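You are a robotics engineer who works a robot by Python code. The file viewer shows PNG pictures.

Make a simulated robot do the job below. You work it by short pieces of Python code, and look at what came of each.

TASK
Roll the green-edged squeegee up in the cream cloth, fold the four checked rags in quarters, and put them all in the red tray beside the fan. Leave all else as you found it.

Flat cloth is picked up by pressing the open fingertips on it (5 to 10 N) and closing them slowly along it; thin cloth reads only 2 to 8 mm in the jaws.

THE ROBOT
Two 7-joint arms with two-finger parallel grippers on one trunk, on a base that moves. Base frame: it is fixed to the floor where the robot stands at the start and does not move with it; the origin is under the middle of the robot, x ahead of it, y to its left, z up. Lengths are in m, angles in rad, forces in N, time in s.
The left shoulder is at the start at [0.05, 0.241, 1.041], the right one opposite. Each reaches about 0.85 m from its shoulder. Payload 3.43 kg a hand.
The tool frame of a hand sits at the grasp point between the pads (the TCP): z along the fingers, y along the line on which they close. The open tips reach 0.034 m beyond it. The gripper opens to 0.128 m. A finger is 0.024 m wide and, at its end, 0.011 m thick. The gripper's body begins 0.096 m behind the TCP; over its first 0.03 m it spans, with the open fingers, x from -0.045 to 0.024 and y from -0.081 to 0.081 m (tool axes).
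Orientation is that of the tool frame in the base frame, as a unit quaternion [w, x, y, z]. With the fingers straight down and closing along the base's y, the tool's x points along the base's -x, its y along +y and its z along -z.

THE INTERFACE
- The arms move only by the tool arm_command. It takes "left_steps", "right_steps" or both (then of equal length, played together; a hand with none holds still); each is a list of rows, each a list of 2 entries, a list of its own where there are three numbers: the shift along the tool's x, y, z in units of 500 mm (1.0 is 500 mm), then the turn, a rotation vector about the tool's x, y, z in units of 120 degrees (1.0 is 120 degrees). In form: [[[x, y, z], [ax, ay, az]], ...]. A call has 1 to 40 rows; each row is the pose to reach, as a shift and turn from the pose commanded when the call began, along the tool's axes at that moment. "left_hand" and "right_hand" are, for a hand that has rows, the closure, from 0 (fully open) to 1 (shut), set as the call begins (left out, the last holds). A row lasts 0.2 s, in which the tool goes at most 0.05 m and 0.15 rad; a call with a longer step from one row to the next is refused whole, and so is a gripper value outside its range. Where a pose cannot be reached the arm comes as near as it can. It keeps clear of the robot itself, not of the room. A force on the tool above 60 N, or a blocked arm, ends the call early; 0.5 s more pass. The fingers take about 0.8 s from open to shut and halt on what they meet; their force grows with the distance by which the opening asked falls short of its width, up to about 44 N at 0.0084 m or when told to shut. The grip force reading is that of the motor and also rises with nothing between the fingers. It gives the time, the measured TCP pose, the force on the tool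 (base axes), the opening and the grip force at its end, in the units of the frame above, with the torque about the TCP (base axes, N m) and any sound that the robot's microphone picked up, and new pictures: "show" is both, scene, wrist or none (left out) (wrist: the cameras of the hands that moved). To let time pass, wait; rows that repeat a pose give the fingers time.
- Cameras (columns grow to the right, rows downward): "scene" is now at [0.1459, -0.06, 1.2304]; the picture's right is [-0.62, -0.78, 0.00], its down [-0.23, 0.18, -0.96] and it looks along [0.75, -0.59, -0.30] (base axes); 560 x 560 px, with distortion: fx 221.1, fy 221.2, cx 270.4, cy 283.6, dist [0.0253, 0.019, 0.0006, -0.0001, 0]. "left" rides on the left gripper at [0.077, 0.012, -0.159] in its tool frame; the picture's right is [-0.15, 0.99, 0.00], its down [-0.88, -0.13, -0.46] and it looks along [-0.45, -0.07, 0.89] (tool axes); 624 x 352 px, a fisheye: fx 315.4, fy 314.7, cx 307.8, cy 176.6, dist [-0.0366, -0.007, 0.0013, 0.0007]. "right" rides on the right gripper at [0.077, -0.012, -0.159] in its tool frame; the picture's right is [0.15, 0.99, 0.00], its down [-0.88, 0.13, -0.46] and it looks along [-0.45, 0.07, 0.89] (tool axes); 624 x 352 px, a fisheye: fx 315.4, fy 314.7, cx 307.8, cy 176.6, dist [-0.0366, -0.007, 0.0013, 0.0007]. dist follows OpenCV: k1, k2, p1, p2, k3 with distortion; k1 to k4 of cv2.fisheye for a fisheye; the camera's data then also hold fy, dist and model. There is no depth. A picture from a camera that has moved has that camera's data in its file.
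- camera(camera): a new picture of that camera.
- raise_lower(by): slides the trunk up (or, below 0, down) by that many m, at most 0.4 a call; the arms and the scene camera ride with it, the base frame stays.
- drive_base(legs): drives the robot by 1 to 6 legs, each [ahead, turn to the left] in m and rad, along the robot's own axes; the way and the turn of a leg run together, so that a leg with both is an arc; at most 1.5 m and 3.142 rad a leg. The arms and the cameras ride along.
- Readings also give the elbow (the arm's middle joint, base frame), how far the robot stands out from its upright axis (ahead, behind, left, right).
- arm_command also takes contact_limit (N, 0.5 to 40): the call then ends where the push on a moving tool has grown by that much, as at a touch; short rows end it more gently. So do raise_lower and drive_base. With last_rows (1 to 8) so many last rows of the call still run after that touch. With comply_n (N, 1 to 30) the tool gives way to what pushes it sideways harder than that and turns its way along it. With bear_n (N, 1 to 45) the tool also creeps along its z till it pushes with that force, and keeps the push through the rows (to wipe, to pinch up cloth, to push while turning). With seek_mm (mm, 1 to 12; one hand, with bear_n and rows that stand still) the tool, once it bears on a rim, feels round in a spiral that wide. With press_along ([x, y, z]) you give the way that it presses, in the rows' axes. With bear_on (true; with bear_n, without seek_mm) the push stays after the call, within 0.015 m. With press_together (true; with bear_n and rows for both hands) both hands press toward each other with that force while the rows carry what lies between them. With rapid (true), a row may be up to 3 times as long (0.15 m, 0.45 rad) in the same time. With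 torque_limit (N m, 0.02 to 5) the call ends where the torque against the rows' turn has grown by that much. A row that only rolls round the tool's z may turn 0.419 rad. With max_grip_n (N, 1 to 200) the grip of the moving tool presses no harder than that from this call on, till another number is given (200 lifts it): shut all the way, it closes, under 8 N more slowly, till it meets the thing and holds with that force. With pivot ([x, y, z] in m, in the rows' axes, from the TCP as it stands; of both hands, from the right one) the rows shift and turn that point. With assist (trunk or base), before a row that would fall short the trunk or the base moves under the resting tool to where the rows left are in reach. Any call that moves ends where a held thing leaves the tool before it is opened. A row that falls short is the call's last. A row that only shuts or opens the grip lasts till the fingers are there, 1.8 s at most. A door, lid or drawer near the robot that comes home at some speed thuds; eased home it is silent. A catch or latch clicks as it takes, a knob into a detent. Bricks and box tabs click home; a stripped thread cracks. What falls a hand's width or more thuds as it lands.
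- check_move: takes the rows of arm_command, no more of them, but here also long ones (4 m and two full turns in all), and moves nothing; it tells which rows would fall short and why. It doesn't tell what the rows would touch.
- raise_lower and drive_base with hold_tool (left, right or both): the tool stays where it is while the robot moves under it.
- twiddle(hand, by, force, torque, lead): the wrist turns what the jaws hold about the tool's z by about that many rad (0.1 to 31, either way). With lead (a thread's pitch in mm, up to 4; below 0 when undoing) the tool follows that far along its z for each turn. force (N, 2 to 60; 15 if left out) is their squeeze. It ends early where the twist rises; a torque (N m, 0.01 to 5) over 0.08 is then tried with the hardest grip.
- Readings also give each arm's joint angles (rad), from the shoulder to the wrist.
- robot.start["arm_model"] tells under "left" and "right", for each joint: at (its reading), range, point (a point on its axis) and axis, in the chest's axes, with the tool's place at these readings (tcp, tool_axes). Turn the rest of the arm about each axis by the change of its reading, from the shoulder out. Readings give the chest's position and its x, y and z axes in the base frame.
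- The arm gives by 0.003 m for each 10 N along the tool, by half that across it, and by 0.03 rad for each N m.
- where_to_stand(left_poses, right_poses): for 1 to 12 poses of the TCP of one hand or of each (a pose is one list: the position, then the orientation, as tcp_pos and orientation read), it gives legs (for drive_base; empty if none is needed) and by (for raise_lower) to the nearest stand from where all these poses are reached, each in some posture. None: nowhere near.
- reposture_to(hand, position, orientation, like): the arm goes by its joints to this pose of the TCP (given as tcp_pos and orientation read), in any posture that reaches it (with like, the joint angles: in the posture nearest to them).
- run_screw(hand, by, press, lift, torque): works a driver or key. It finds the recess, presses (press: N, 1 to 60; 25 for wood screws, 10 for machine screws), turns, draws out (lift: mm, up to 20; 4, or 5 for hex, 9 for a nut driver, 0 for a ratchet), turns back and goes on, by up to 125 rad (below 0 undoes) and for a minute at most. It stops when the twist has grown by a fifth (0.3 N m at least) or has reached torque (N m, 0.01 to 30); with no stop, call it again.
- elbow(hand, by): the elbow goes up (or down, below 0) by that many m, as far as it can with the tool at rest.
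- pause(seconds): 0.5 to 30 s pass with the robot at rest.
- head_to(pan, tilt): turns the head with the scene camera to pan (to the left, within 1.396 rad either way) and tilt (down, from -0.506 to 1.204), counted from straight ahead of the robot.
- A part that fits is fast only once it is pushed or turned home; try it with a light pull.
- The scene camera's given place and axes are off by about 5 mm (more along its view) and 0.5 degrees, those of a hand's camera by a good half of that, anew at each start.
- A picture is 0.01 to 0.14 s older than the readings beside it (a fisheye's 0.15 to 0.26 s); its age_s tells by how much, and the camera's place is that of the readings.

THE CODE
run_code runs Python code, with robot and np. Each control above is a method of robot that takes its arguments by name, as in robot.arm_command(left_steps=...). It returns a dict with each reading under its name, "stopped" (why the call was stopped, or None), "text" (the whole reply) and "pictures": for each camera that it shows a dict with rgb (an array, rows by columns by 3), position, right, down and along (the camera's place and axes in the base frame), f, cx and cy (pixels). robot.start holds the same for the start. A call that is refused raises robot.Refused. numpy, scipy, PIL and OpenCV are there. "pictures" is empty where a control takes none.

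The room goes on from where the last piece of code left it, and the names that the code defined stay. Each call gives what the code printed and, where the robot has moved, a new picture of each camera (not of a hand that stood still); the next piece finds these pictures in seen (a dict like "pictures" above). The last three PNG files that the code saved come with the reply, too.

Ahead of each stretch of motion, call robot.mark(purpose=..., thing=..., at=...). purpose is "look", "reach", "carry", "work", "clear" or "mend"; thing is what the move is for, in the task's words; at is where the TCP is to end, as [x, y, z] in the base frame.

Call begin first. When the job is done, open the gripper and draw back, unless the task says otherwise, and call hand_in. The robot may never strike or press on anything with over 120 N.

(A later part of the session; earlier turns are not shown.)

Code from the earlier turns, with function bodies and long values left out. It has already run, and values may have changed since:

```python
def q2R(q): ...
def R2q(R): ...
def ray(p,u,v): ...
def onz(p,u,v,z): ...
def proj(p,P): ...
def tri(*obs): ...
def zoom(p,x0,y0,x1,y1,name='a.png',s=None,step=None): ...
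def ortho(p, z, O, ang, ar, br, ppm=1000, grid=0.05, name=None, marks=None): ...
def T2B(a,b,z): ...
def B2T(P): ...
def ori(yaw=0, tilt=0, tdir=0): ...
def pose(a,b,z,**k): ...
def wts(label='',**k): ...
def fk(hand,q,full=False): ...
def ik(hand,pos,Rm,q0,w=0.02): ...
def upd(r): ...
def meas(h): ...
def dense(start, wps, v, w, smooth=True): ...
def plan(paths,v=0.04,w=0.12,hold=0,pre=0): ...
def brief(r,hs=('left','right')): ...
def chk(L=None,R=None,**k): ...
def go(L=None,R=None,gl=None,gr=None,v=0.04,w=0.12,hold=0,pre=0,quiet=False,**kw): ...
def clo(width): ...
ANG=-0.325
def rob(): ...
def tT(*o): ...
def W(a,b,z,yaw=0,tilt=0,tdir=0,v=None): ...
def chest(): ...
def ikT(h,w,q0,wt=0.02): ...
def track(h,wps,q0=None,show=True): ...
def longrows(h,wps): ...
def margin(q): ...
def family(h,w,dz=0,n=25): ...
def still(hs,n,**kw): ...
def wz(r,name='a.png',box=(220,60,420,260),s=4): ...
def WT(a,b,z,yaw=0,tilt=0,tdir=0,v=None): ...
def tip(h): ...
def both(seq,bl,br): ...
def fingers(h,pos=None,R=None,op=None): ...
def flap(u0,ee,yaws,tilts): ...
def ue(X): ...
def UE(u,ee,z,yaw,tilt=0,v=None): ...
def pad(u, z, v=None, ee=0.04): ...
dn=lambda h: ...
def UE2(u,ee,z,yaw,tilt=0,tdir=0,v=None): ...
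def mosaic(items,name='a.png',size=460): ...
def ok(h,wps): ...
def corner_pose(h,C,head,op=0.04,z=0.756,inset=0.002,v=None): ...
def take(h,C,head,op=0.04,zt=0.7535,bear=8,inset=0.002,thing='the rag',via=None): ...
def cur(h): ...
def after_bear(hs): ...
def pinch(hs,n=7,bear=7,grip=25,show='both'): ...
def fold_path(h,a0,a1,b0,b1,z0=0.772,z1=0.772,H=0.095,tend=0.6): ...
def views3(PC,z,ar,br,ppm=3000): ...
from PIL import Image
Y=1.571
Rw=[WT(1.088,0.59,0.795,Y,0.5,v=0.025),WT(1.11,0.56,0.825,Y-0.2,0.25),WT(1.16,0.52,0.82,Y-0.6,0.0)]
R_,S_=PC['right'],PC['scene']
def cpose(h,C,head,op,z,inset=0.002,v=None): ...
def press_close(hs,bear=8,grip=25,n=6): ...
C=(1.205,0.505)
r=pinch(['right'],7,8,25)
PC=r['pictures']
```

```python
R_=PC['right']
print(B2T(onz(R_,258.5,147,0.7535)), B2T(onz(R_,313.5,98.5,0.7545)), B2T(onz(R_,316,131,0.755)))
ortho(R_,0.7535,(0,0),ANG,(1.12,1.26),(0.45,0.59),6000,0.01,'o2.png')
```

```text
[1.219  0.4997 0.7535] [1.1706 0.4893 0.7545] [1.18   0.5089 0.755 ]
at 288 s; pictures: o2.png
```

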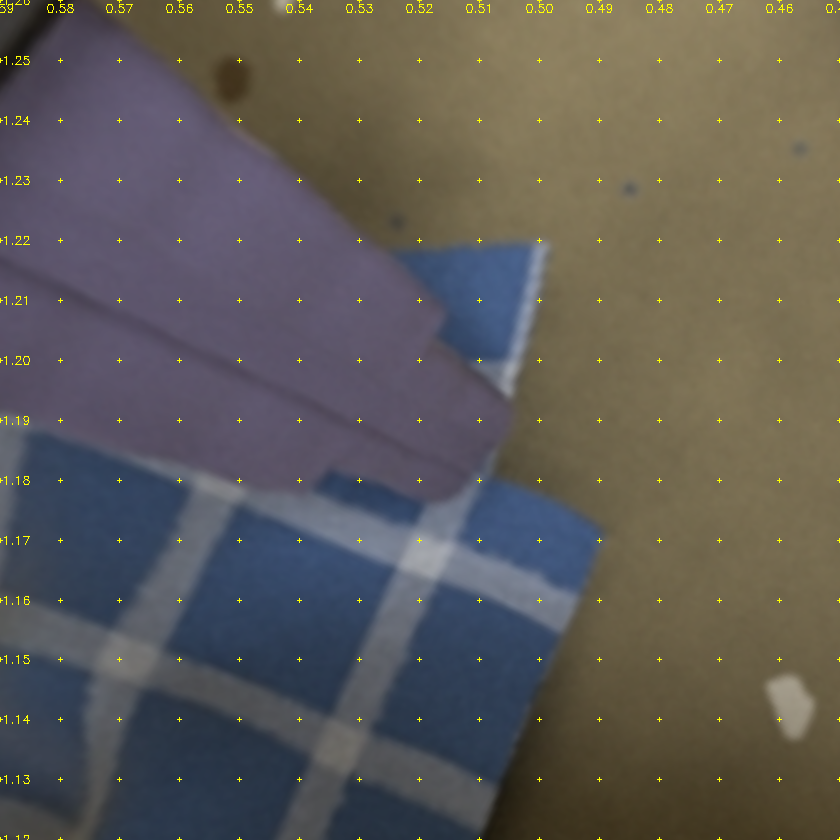

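```python
def cpose(h,C,head,op,z,inset=0.002,v=None,tau=0.0):
    d=np.array([np.cos(head),np.sin(head)]); P=np.array(C)-d*(inset+op/2)
    yaw=head+np.pi/2 if h=='right' else head-np.pi/2
    return WT(P[0],P[1],z,yaw,tau,head+np.pi,v=v)
C=(1.219,0.4995)
t=tip('right')
r=go(R=[WT(t[0],t[1],0.768,0.9,v=0.02)],quiet=True)
r=go(R=[cpose('right',C,-0.67,0.033,0.768,0.004,v=0.01,tau=0.075)],gr=clo(0.033),max_grip_n=200,hold=1,quiet=True)
r=go(R=[cpose('right',C,-0.67,0.033,0.7565,0.004,v=0.012,tau=0.075)],quiet=True)
r=pinch(['right'],7,9,25); after_bear(['right'])
PC=r['pictures']; wz(PC,'a.png',box=(200,30,440,260))
```

```text
t=291.4
  right T=[1.2046 0.5098 0.7887] F=[-2.1 -0.1  8.9] open=0.0330 gf=0.0 q=[ 1.19  0.45 -1.46  1.68  1.28 -1.53  0.31]
  > right joints allow a turn about the tool's z of: [2.967, -3.316]
  > stops so far: 1
t=294.0
  right T=[1.2043 0.5109 0.7892] F=[-2.9  1.6  9.8] open=0.0000 gf=34.4 q=[ 1.18  0.46 -1.46  1.67  1.29 -1.52  0.3 ]
  > right joints allow a turn about the tool's z of: [2.967, -3.316]
  > stops so far: 1
right tip [1.2023 0.5125 0.7553]
at 294 s; pictures: scene, right, a.png
```

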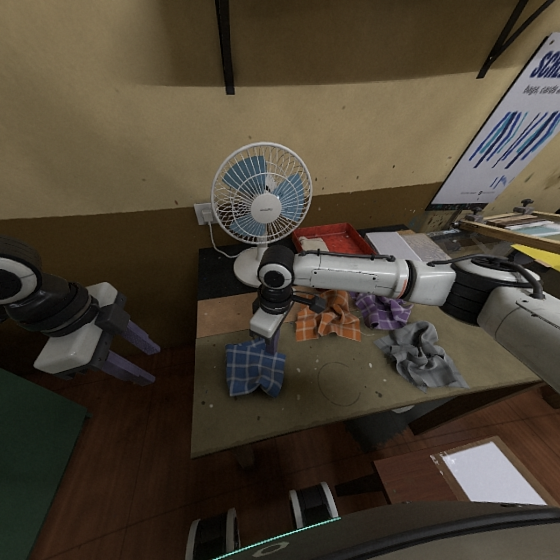

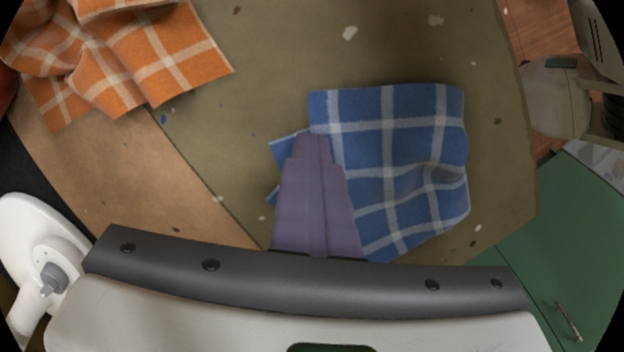

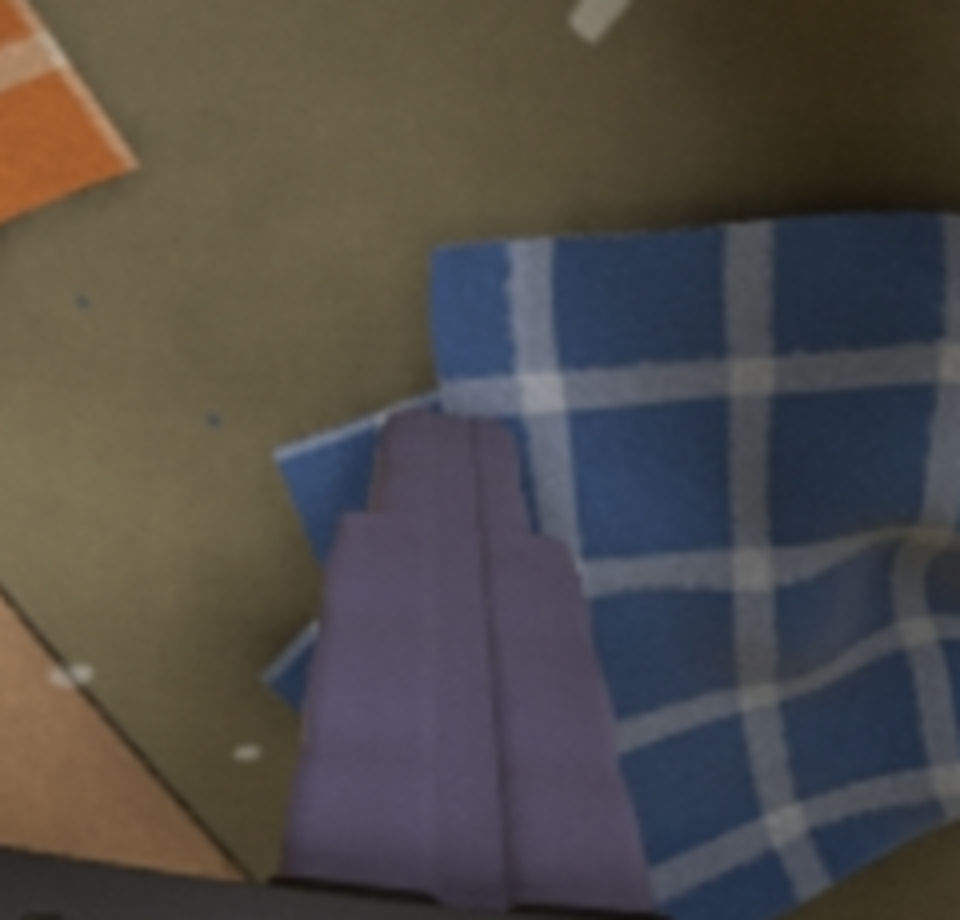

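```python
R_=PC['right']
Cn=B2T(onz(R_,269,144,0.7535)); print(Cn)
d=np.array([np.cos(-0.67),np.sin(-0.67)]); P=Cn[:2]-d*0.0135; print(P)
t=tip('right')
robot.mark(purpose='mend',thing='the blue checked rag',at=list(map(float,T2B(1.048,0.53,0.7875))))
r=go(R=[WT(t[0],t[1],0.766,0.9,0.03,2.47,v=0.02),WT(P[0],P[1],0.766,0.9,v=0.015),WT(P[0],P[1],0.756,0.9,v=0.012)],quiet=True)
r=still(['right'],3,bear_n=6,show='wrist'); after_bear(['right']); print(tip('right'))
z=tip('right')[2]
print(chk(R=[WT(1.12,0.52,z,1.35),WT(1.048,0.525,z,1.571)])['text'])
wz(r['pictures'],'a.png',box=(200,30,440,260))
```

```text
[1.2233 0.496  0.7535]
[1.2127 0.5044]
t=295.8
  right T=[1.2129 0.503  0.7879] F=[-3.1 -1.9  7.6] open=0.0000 gf=34.6 q=[ 1.2   0.45 -1.48  1.69  1.22 -1.54  0.34]
  > right joints allow a turn about the tool's z of: [2.967, -3.316]
  > stops so far: 1
[1.213  0.5027 0.7539]
7 rows: every row is in reach
every row is in reach
at 296 s; pictures: scene, right, a.png
```

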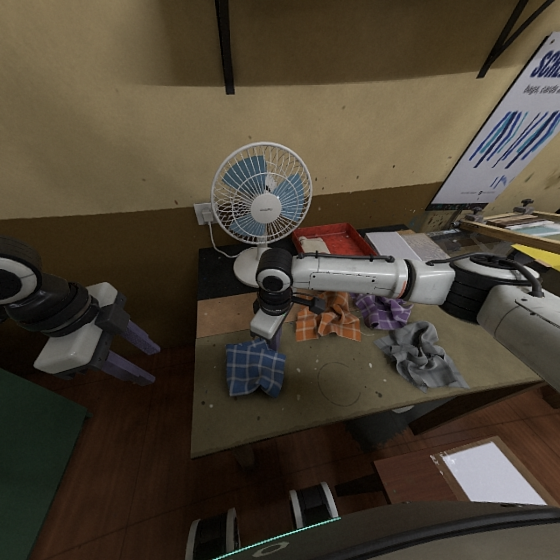

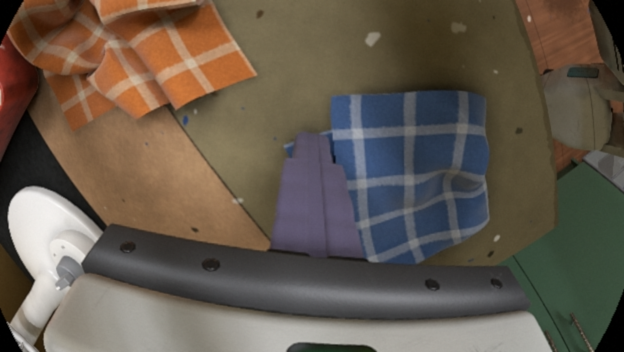

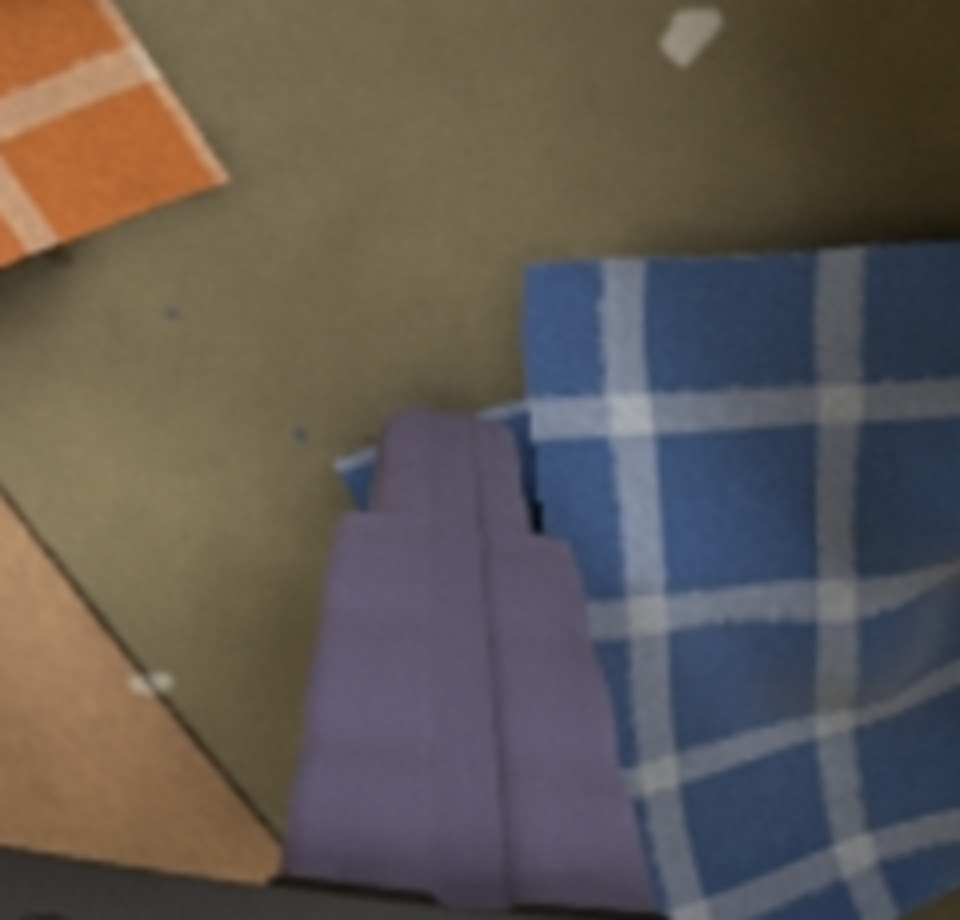

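```python
r=go(R=[WT(1.15,0.515,z,1.3,v=0.02)],bear_n=8,hold=1,show='both'); after_bear(['right']); print(tip('right'))
```

```text
t=297.2
  right T=[1.1509 0.515  0.7877] F=[ 2.3 -0.7  6.6] open=0.0000 gf=34.0 q=[ 1.18  0.48 -1.54  1.92  1.19 -1.54  0.14]
  > right joints allow a turn about the tool's z of: [3.142, -3.142]
  > stops so far: 1
[1.1512 0.5152 0.7537]
at 297 s; pictures: scene, right
```

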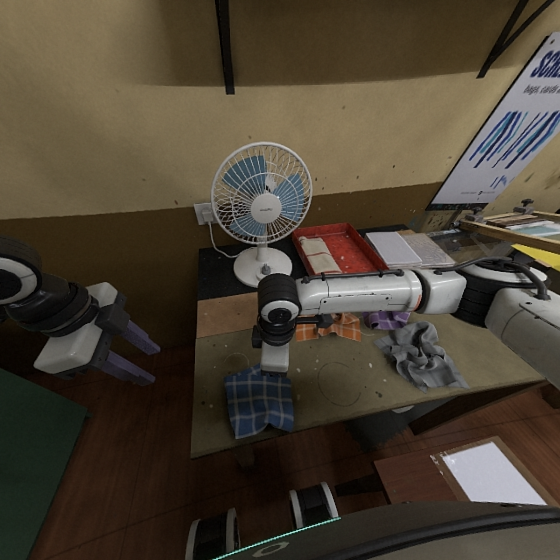

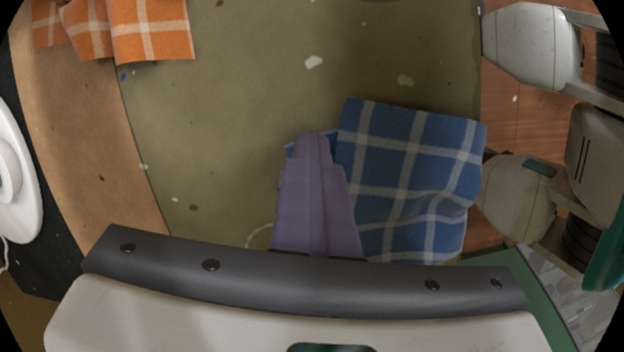

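```python
z=tip('right')[2]
r=go(R=[WT(1.09,0.52,z,1.571,v=0.02),WT(1.051,0.52,z,1.571,v=0.015)],bear_n=8,hold=3,show='both'); after_bear(['right']); print(tip('right'))
PC=r['pictures']
Image.fromarray(PC['right']['rgb']).resize((1248,704),Image.BICUBIC).save('a.png')
zoom(PC['scene'],180,340,380,540,'b.png',s=5,step=20)
```

```text
t=299.5
  right T=[1.0508 0.5198 0.7877] F=[ 1.6 -0.6  7.3] open=0.0000 gf=34.0 q=[ 1.14  0.47 -1.63  2.21  1.12 -1.6   0.17]
  > right joints allow a turn about the tool's z of: [3.142, -3.316]
  > stops so far: 1
[1.0506 0.5197 0.7537]
at 300 s; pictures: scene, right, a.png, b.png
```

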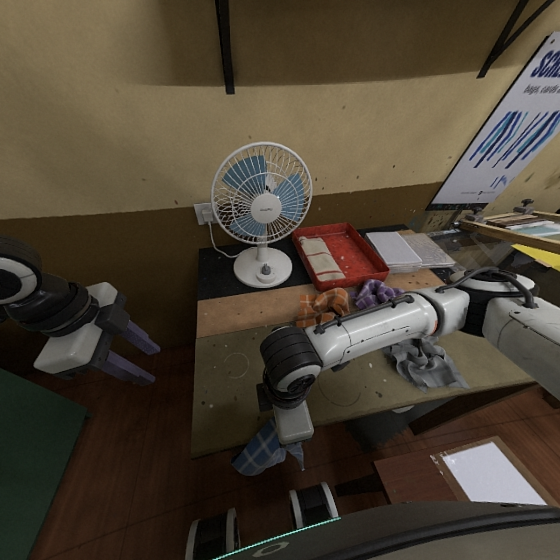

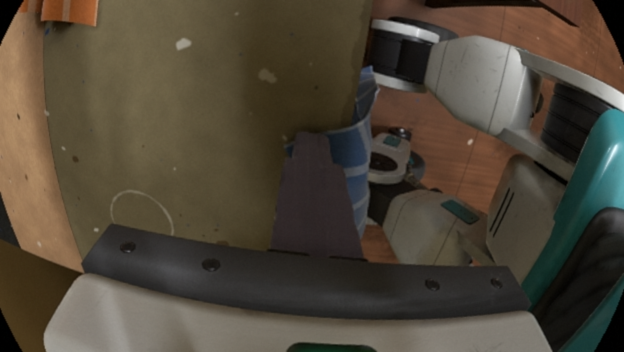

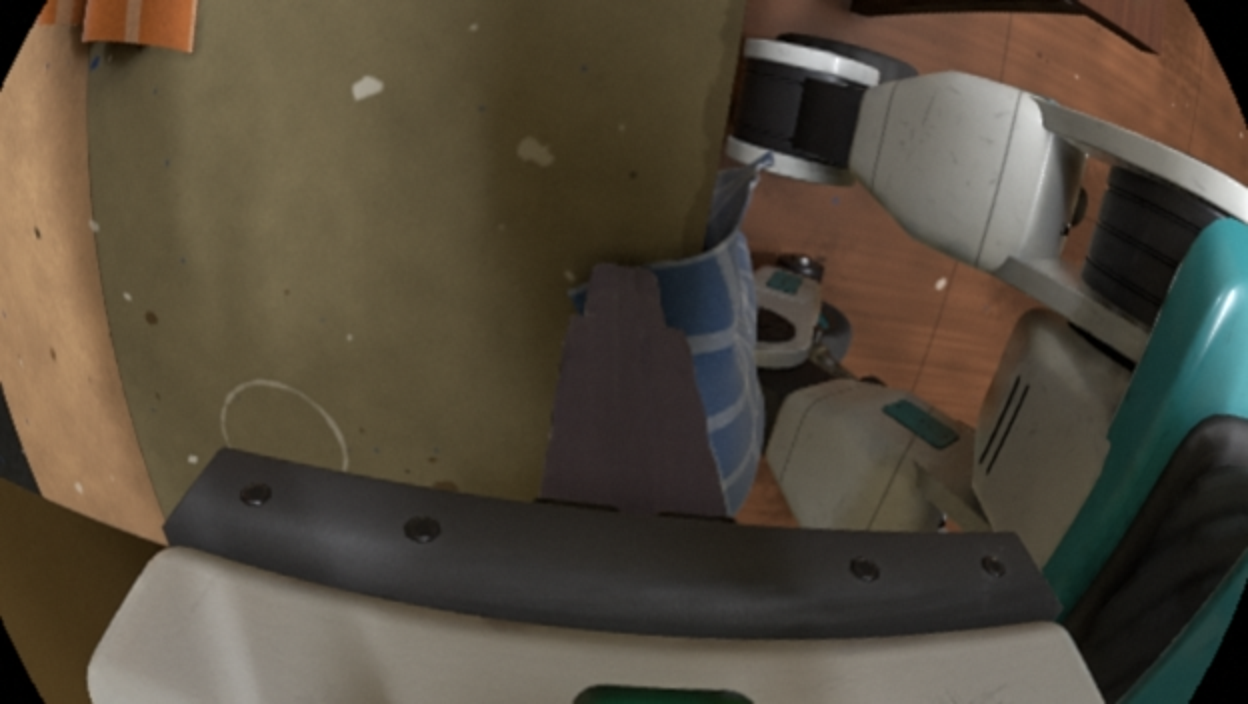

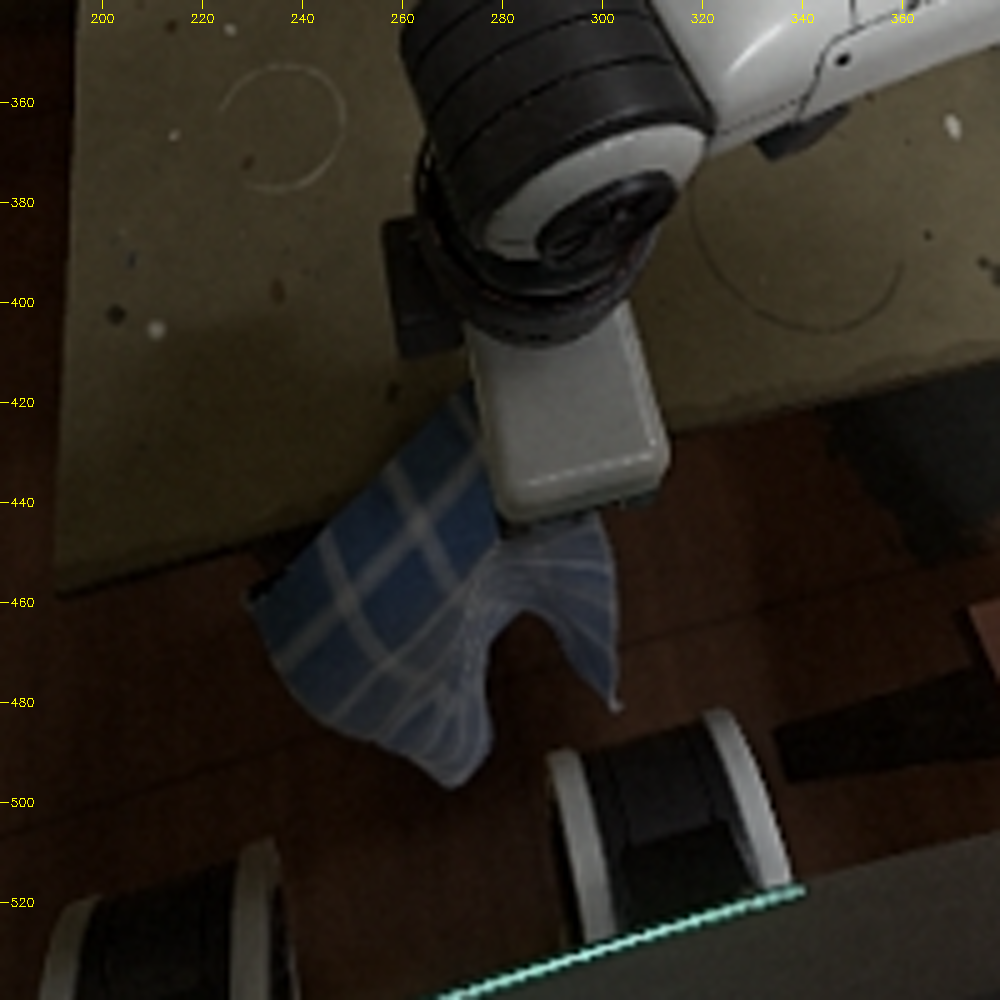

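```python
z=tip('right')[2]
robot.mark(purpose='mend',thing='the blue checked rag',at=list(map(float,T2B(1.27,0.50,0.7875))))
r=go(R=[WT(1.09,0.515,z,1.5,v=0.015),WT(1.268,0.50,z,1.4,v=0.022)],bear_n=8,hold=1,show='both'); after_bear(['right']); print(tip('right'))
PC=r['pictures']
ortho(PC['scene'],0.755,(0,0),ANG,(0.94,1.36),(0.28,0.76),2000,0.05,'o1.png')
```

```text
t=303.5
  right T=[1.2665 0.5007 0.7876] F=[-4.9  1.3  6.7] open=0.0000 gf=33.3 q=[ 1.23  0.38 -1.47  1.45  1.27 -1.5  -0.35]
  > right joints allow a turn about the tool's z of: [3.84, -2.618]
  > stops so far: 1
[1.2663 0.5009 0.7536]
at 304 s; pictures: scene, right, o1.png
```

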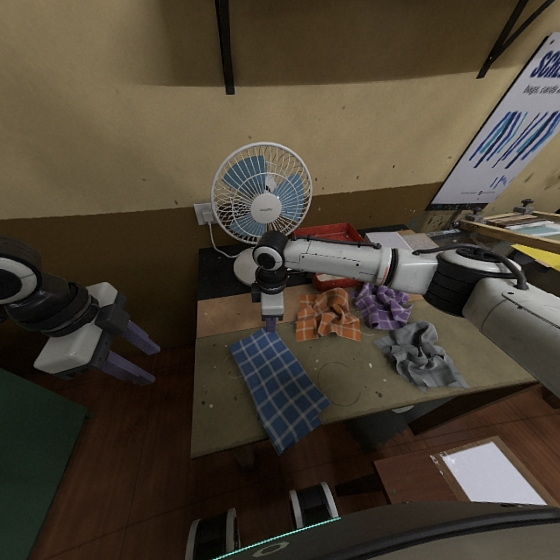

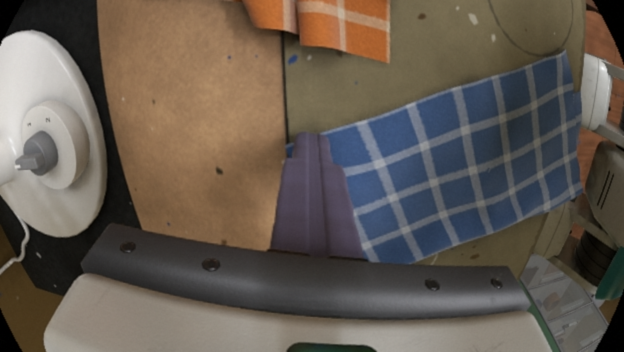

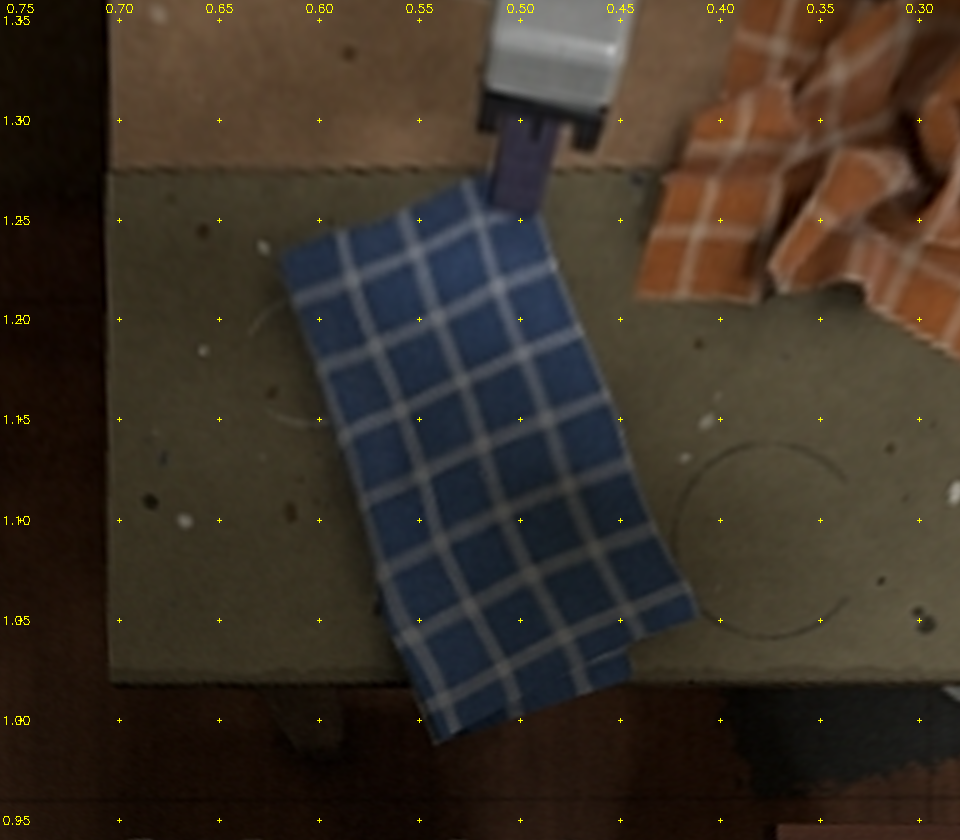

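```python
z=tip('right')[2]
Rw=[WT(1.268,0.56,z,1.8,v=0.022),WT(1.255,0.635,z,2.25,v=0.022)]
print(chk(R=Rw)['text'])
robot.mark(purpose='mend',thing='the blue checked rag',at=list(map(float,T2B(1.255,0.635,0.7875))))
r=go(R=Rw,bear_n=8,hold=1,show='both'); after_bear(['right']); print(tip('right'))
PC=r['pictures']
ortho(PC['scene'],0.755,(0,0),ANG,(0.94,1.36),(0.28,0.76),2000,0.05,'o1.png')
ortho(PC['right'],0.755,(0,0),ANG,(0.94,1.36),(0.28,0.76),2000,0.05,'o2.png')
```

```text
9 rows: every row is in reach
every row is in reach
t=305.9
  right T=[1.2563 0.6345 0.7877] F=[-0.7 -1.9  7.8] open=0.0000 gf=34.1 q=[ 1.27 -0.01 -1.53  1.16  1.28 -1.49 -1.07]
  > right joints allow a turn about the tool's z of: [4.363, -1.92]
  > stops so far: 1
[1.2564 0.6343 0.7537]
at 306 s; pictures: scene, right, o1.png, o2.png
```

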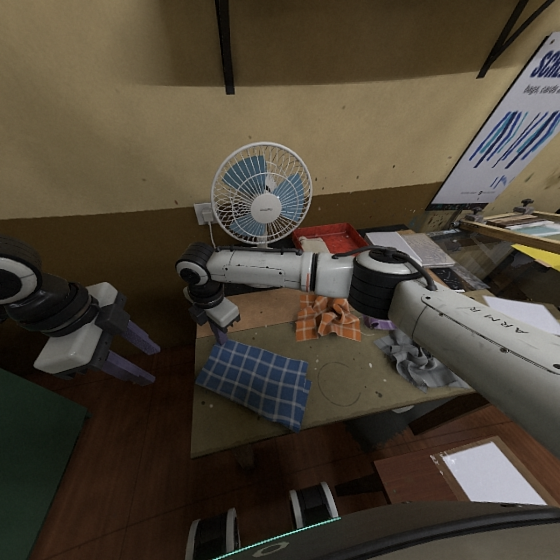

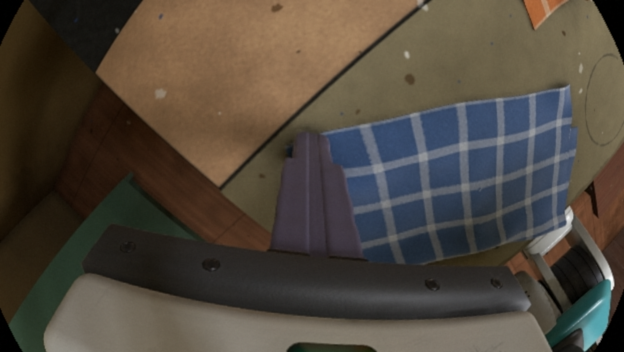

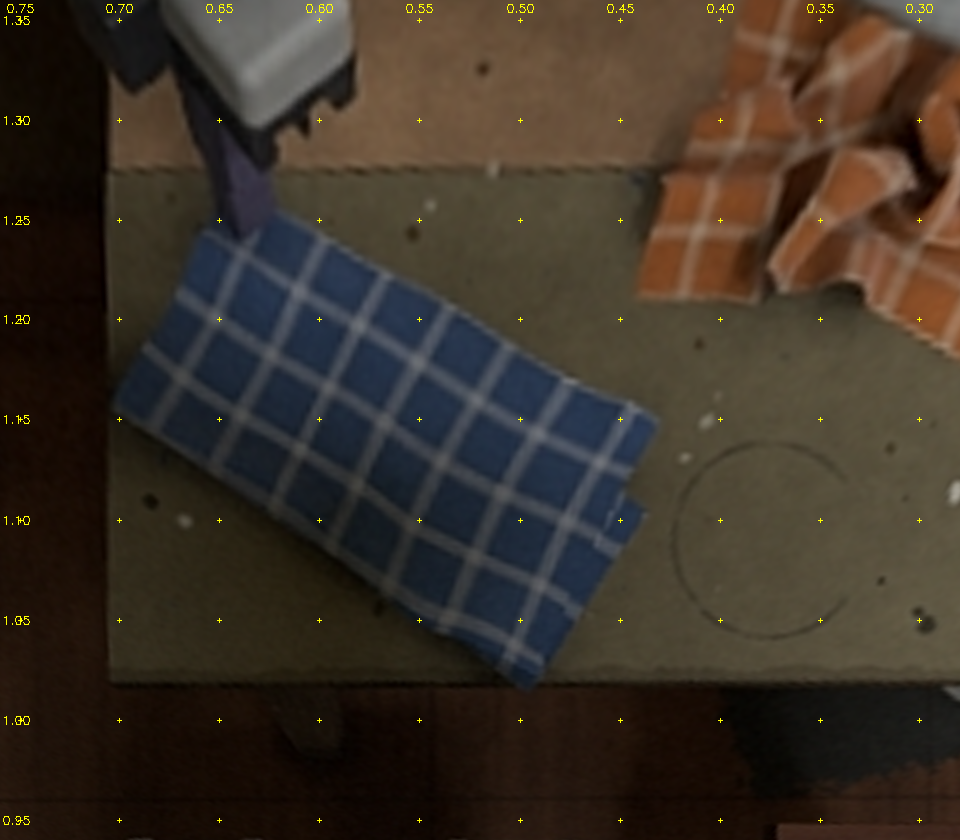

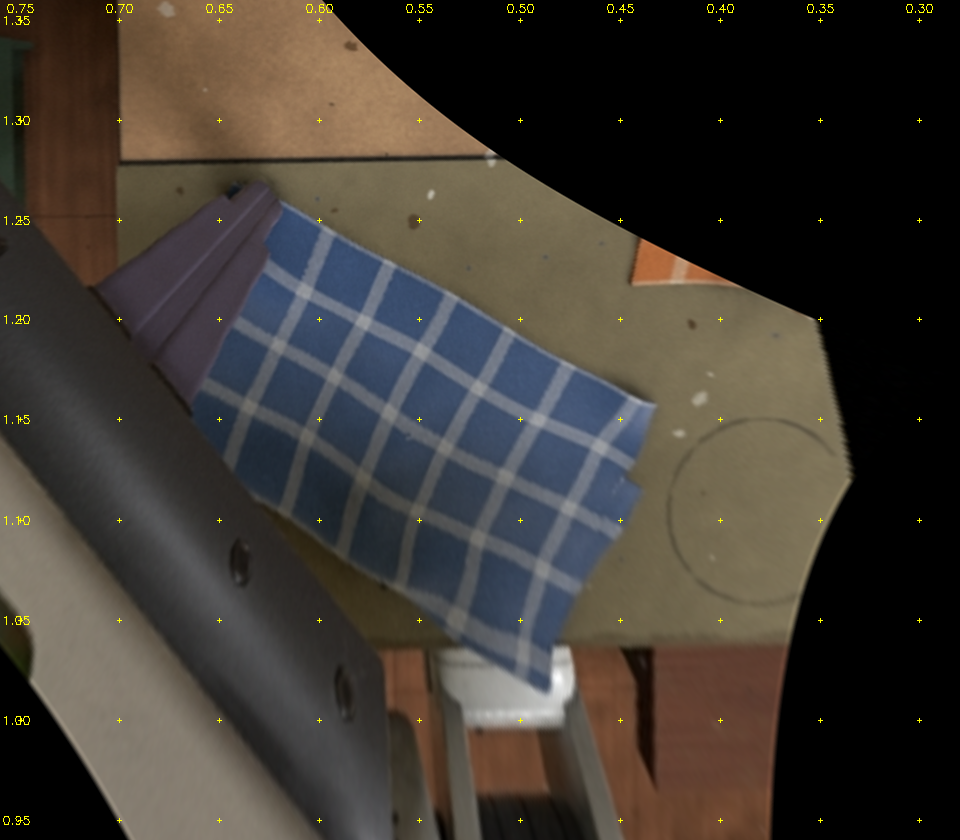

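```python
CR=np.array([1.155,0.432]); hR=-1.2
PRf=CR-0.0135*np.array([np.cos(hR),np.sin(hR)])
Rw=[WT(1.256,0.633,0.785,2.2,v=0.025),WT(1.21,0.52,0.81,1.2),WT(PRf[0],PRf[1],0.785,0.37)]
Lw=[WT(1.18,0.755,0.845,-1.5,0.18,-1.571,v=0.003),WT(1.23,0.69,0.82,-1.3,0.05,-1.571,v=0.012),WT(1.256,0.636,0.785,-1.2,v=0.012)]
print(chk(L=Lw,R=Rw)['text'])
robot.mark(purpose='mend',thing='the blue checked rag',at=list(map(float,T2B(PRf[0],PRf[1],0.7875))))
r=go(L=Lw,R=Rw,gl=1.0,hold=1,max_grip_n=25,show='both')
PC=r['pictures']
ortho(PC['left'],0.7535,(0,0),ANG,(1.19,1.31),(0.58,0.70),6000,0.01,'o1.png')
ortho(PC['right'],0.7535,(0,0),ANG,(1.09,1.21),(0.38,0.50),6000,0.01,'o2.png')
ortho(PC['scene'],0.755,(0,0),ANG,(0.94,1.36),(0.28,0.76),2000,0.05,'o0.png')
```

```text
21 rows: every row is in reach
every row is in reach
t=310.7
  left T=[1.256  0.6364 0.822 ] F=[1.1 0.3 2.2] open=0.0000 gf=19.2 q=[ 1.58  0.28 -1.86  1.48  1.61 -1.28 -0.01]
  right T=[1.1501 0.4447 0.8178] F=[ 0.8 -1.4 -0.7] open=0.0000 gf=34.4 q=[ 1.09  0.7  -1.33  2.05  1.21 -1.66  0.92]
  > left joints allow a turn about the tool's z of: [2.967, -2.967]
  > right joints allow a turn about the tool's z of: [2.269, -4.014]
  > stops so far: 1
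at 311 s; pictures: scene, right, left, o1.png, o2.png, o0.png
```

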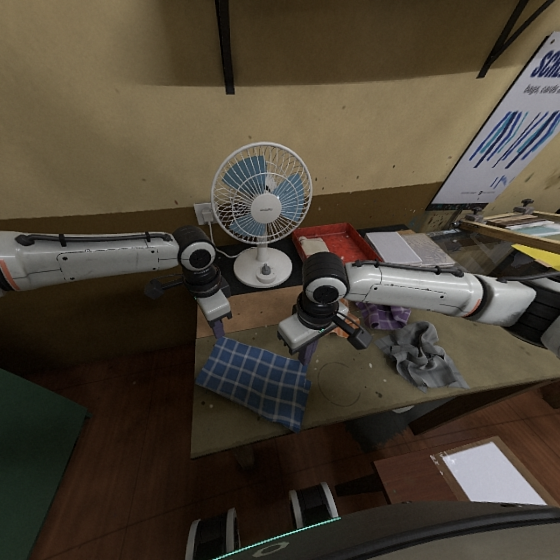

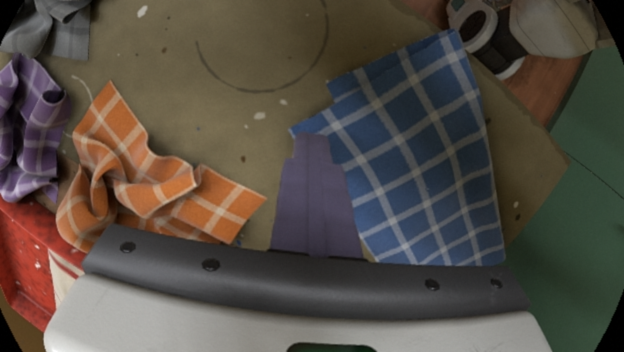

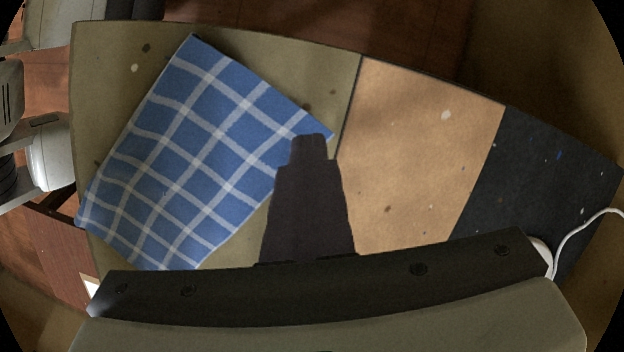

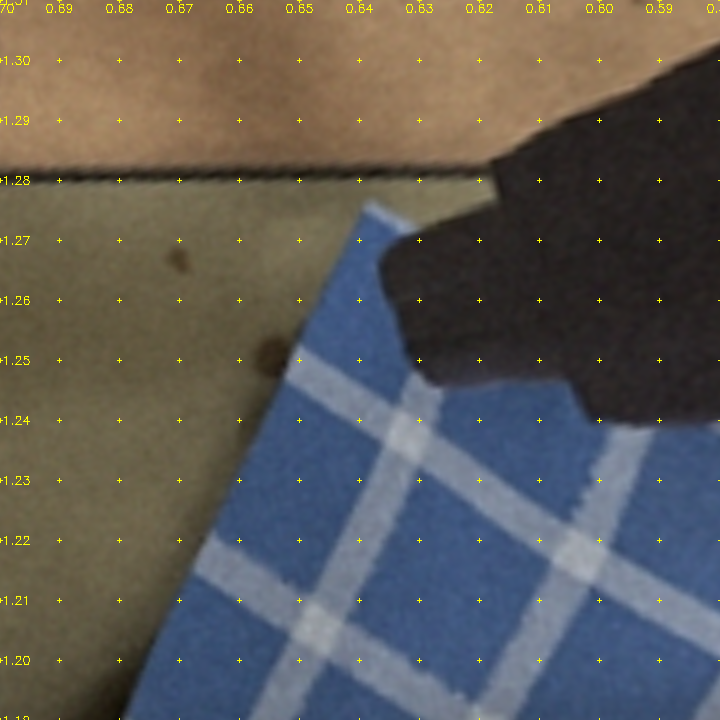

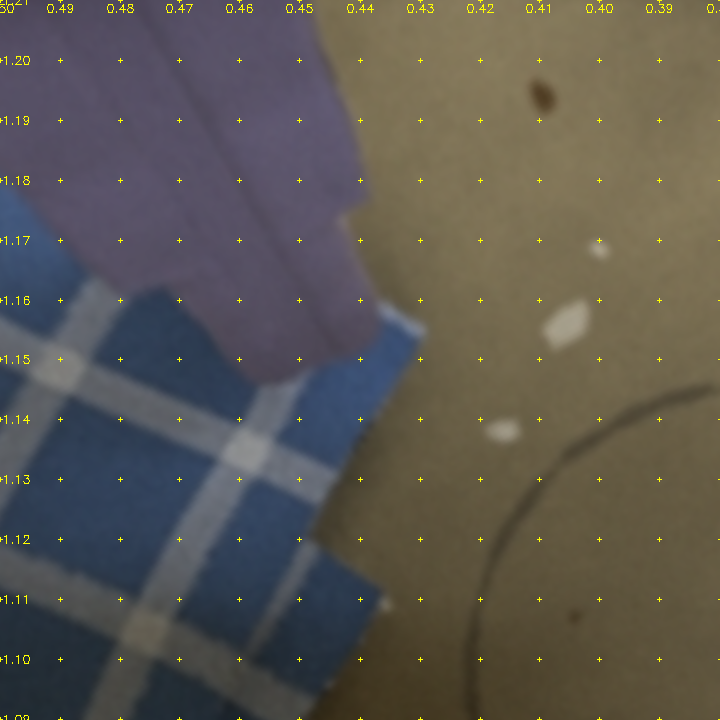

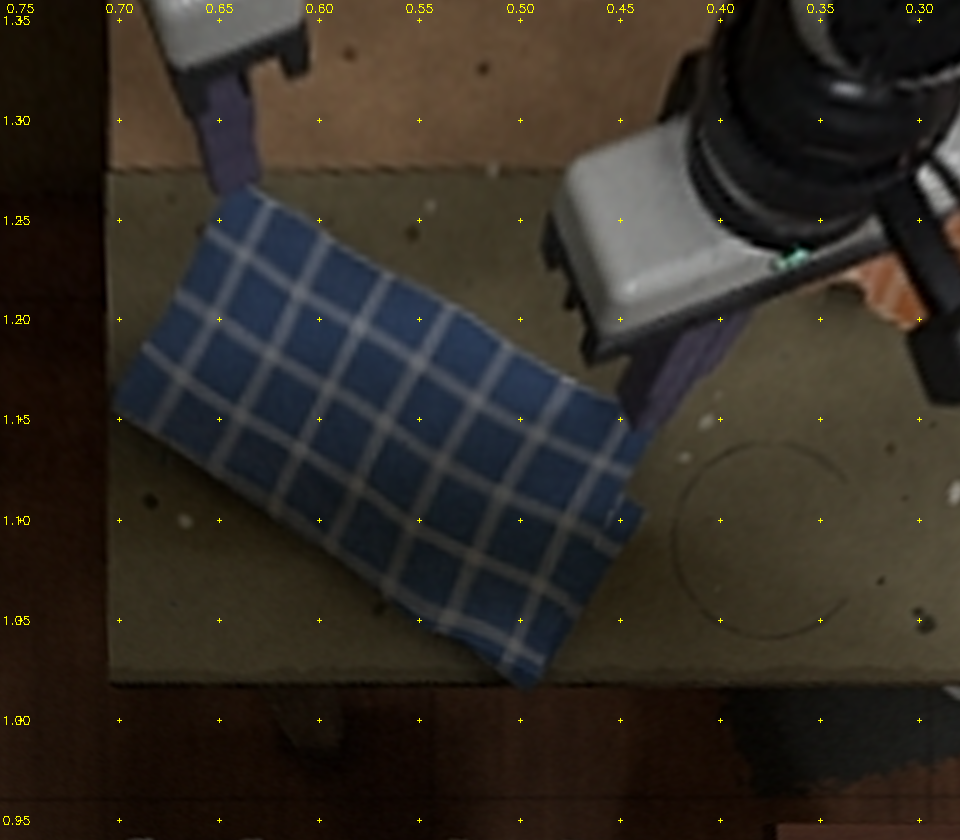

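```python
PLf=(1.2645,0.635); PRf=(1.1505,0.4415)
r=go(L=[WT(*PLf,0.77,-1.25,v=0.02),WT(*PLf,0.7545,-1.25,v=0.012)],R=[WT(*PRf,0.77,0.32,v=0.02),WT(*PRf,0.7565,0.32,v=0.012)],quiet=True)
r=still(['left','right'],3,bear_n=7); after_bear(['left','right']); print(tip('left'),tip('right'))
zl,zr=tip('left')[2],tip('right')[2]
Lw=[WT(1.16,0.668,zl,-0.95,v=0.022),WT(1.052,0.679,zl,-0.73,v=0.022)]
Rw=[WT(1.11,0.45,zr,0.62,v=0.0085),WT(1.052,0.456,zr,0.84,v=0.012)]
print(chk(L=Lw,R=Rw)['text'])
```

```text
t=312.5
  left T=[1.2645 0.6354 0.7882] F=[ 1.4 -0.3  5.5] open=0.0000 gf=19.4 q=[ 1.51  0.25 -1.88  1.39  1.57 -1.24 -0.1 ]
  right T=[1.1507 0.4414 0.7876] F=[-1.8  0.5  7.5] open=0.0000 gf=34.0 q=[ 1.03  0.7  -1.36  2.02  1.14 -1.61  0.94]
  > left joints allow a turn about the tool's z of: [2.793, -3.142]
  > right joints allow a turn about the tool's z of: [2.269, -4.014]
  > stops so far: 1
[1.2644 0.6354 0.7542] [1.1508 0.4414 0.7536]
11 rows: every row is in reach
every row is in reach
at 313 s; pictures: scene, right, left
```

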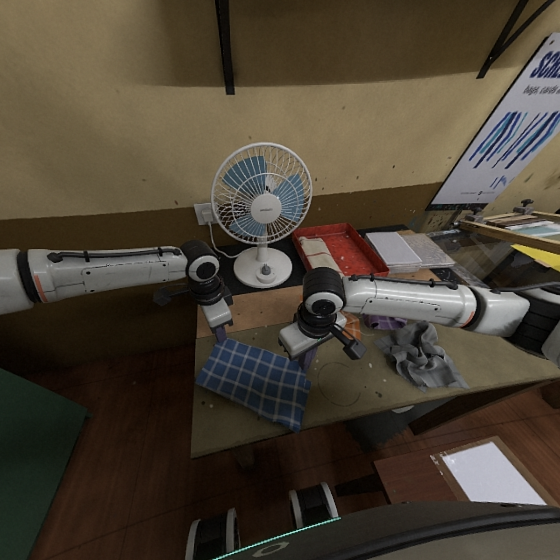

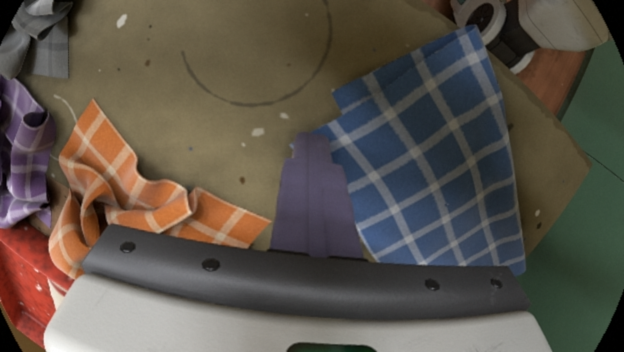

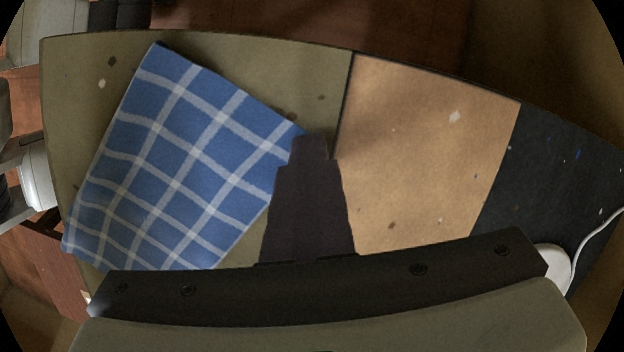

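```python
def lin(p0,p1,n): return [np.array(p0)+(np.array(p1)-np.array(p0))*k/n for k in range(1,n+1)]
def rowsW(ps): return [WT(*p,v=0.049) for p in ps]
def pairpath(c0,c1,th0,th1,s0,s1,n):
    # centre, heading of right->left line, separation
    out=[]
    for k in range(1,n+1):
        u=k/n; c=np.array(c0)*(1-u)+np.array(c1)*u; th=th0+(th1-th0)*u; s=s0+(s1-s0)*u
        d=np.array([np.cos(th),np.sin(th)])*s/2
        out.append((c+d,c-d,th))
    return out
tl,tr=tip('left'),tip('right')
c0=(tl[:2]+tr[:2])/2; th0=np.arctan2(*(tl-tr)[1::-1]); s0=np.linalg.norm((tl-tr)[:2]); print(c0,th0,s0)
pp=pairpath(c0,(1.052,0.553),th0,np.pi/2,s0,0.222,11)
Lw=[WT(l[0],l[1],zl,-1.25+th-th0,v=0.049) for l,r_,th in pp]; Rw=[WT(r_[0],r_[1],zr,0.32+th-th0,v=0.049) for l,r_,th in pp]
print(chk(L=Lw,R=Rw)['text'])
robot.mark(purpose='mend',thing='the blue checked rag',at=list(map(float,T2B(1.052,0.442,0.7875))))
r=go(L=Lw,R=Rw,bear_n=7,hold=3,show='both'); after_bear(['left','right']); print(tip('left'),tip('right'))
PC=r['pictures']
zoom(PC['scene'],160,340,380,540,'b.png',s=5,step=20)
```

```text
[1.2076 0.5384] 1.0409402649468273 0.22483920674881006
6 rows: every row is in reach
every row is in reach
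t=314.5
  left T=[1.0534 0.6631 0.7879] F=[ 1.7 -0.6  7.2] open=0.0000 gf=19.9 q=[ 1.46  0.46 -1.94  2.23  1.23 -1.31  1.12]
  right T=[1.0526 0.4429 0.7876] F=[ 1.1 -0.9  5.9] open=0.0000 gf=34.2 q=[ 0.99  0.78 -1.48  2.34  1.05 -1.62  0.68]
  > left joints allow a turn about the tool's z of: [4.363, -2.269]
  > right joints allow a turn about the tool's z of: [2.618, -3.84]
  > stops so far: 1
[1.0536 0.6628 0.7539] [1.0527 0.443  0.7536]
at 315 s; pictures: scene, right, left, b.png
```

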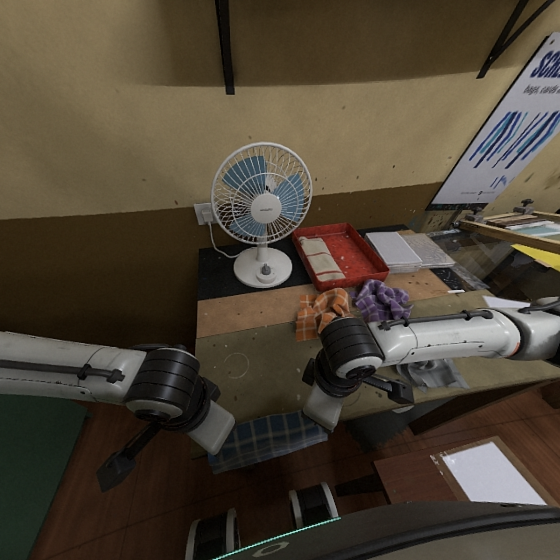

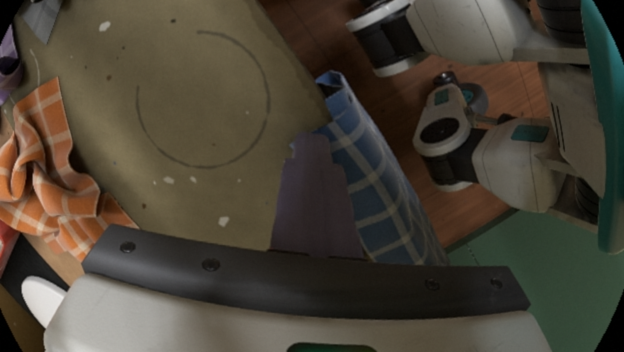

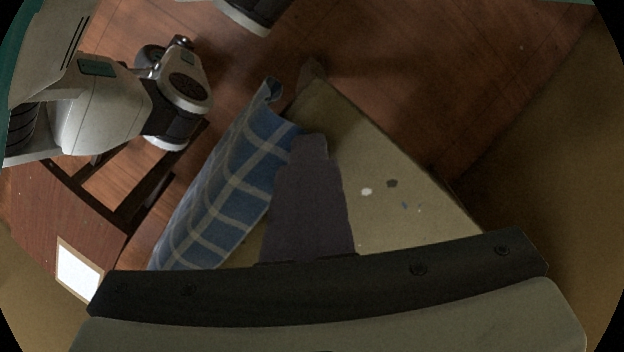

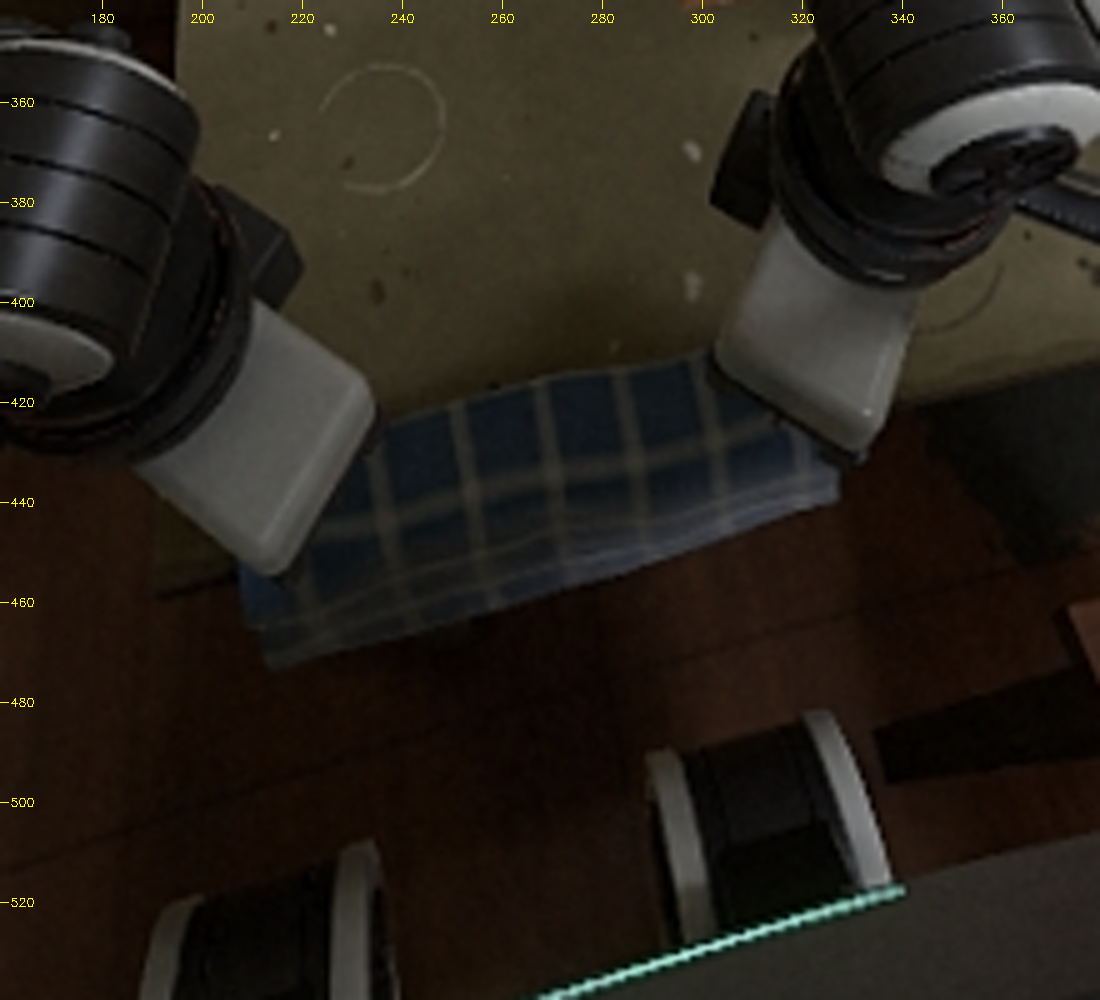

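```python
zoom(PC['right'],270,40,420,190,'a.png',s=6,step=20)
zoom(PC['left'],190,50,340,200,'b.png',s=6,step=20)
print(tT((PC['right'],338,72),(PC['scene'],327,439)))
print(tT((PC['left'],268,78),(PC['scene'],214,473)))
```

```text
(array([1.0071, 0.4227, 0.6694]), [0.0029, 0.0029])
(array([1.0002, 0.6711, 0.6942]), [0.0049, 0.0049])
at 315 s; pictures: a.png, b.png
```

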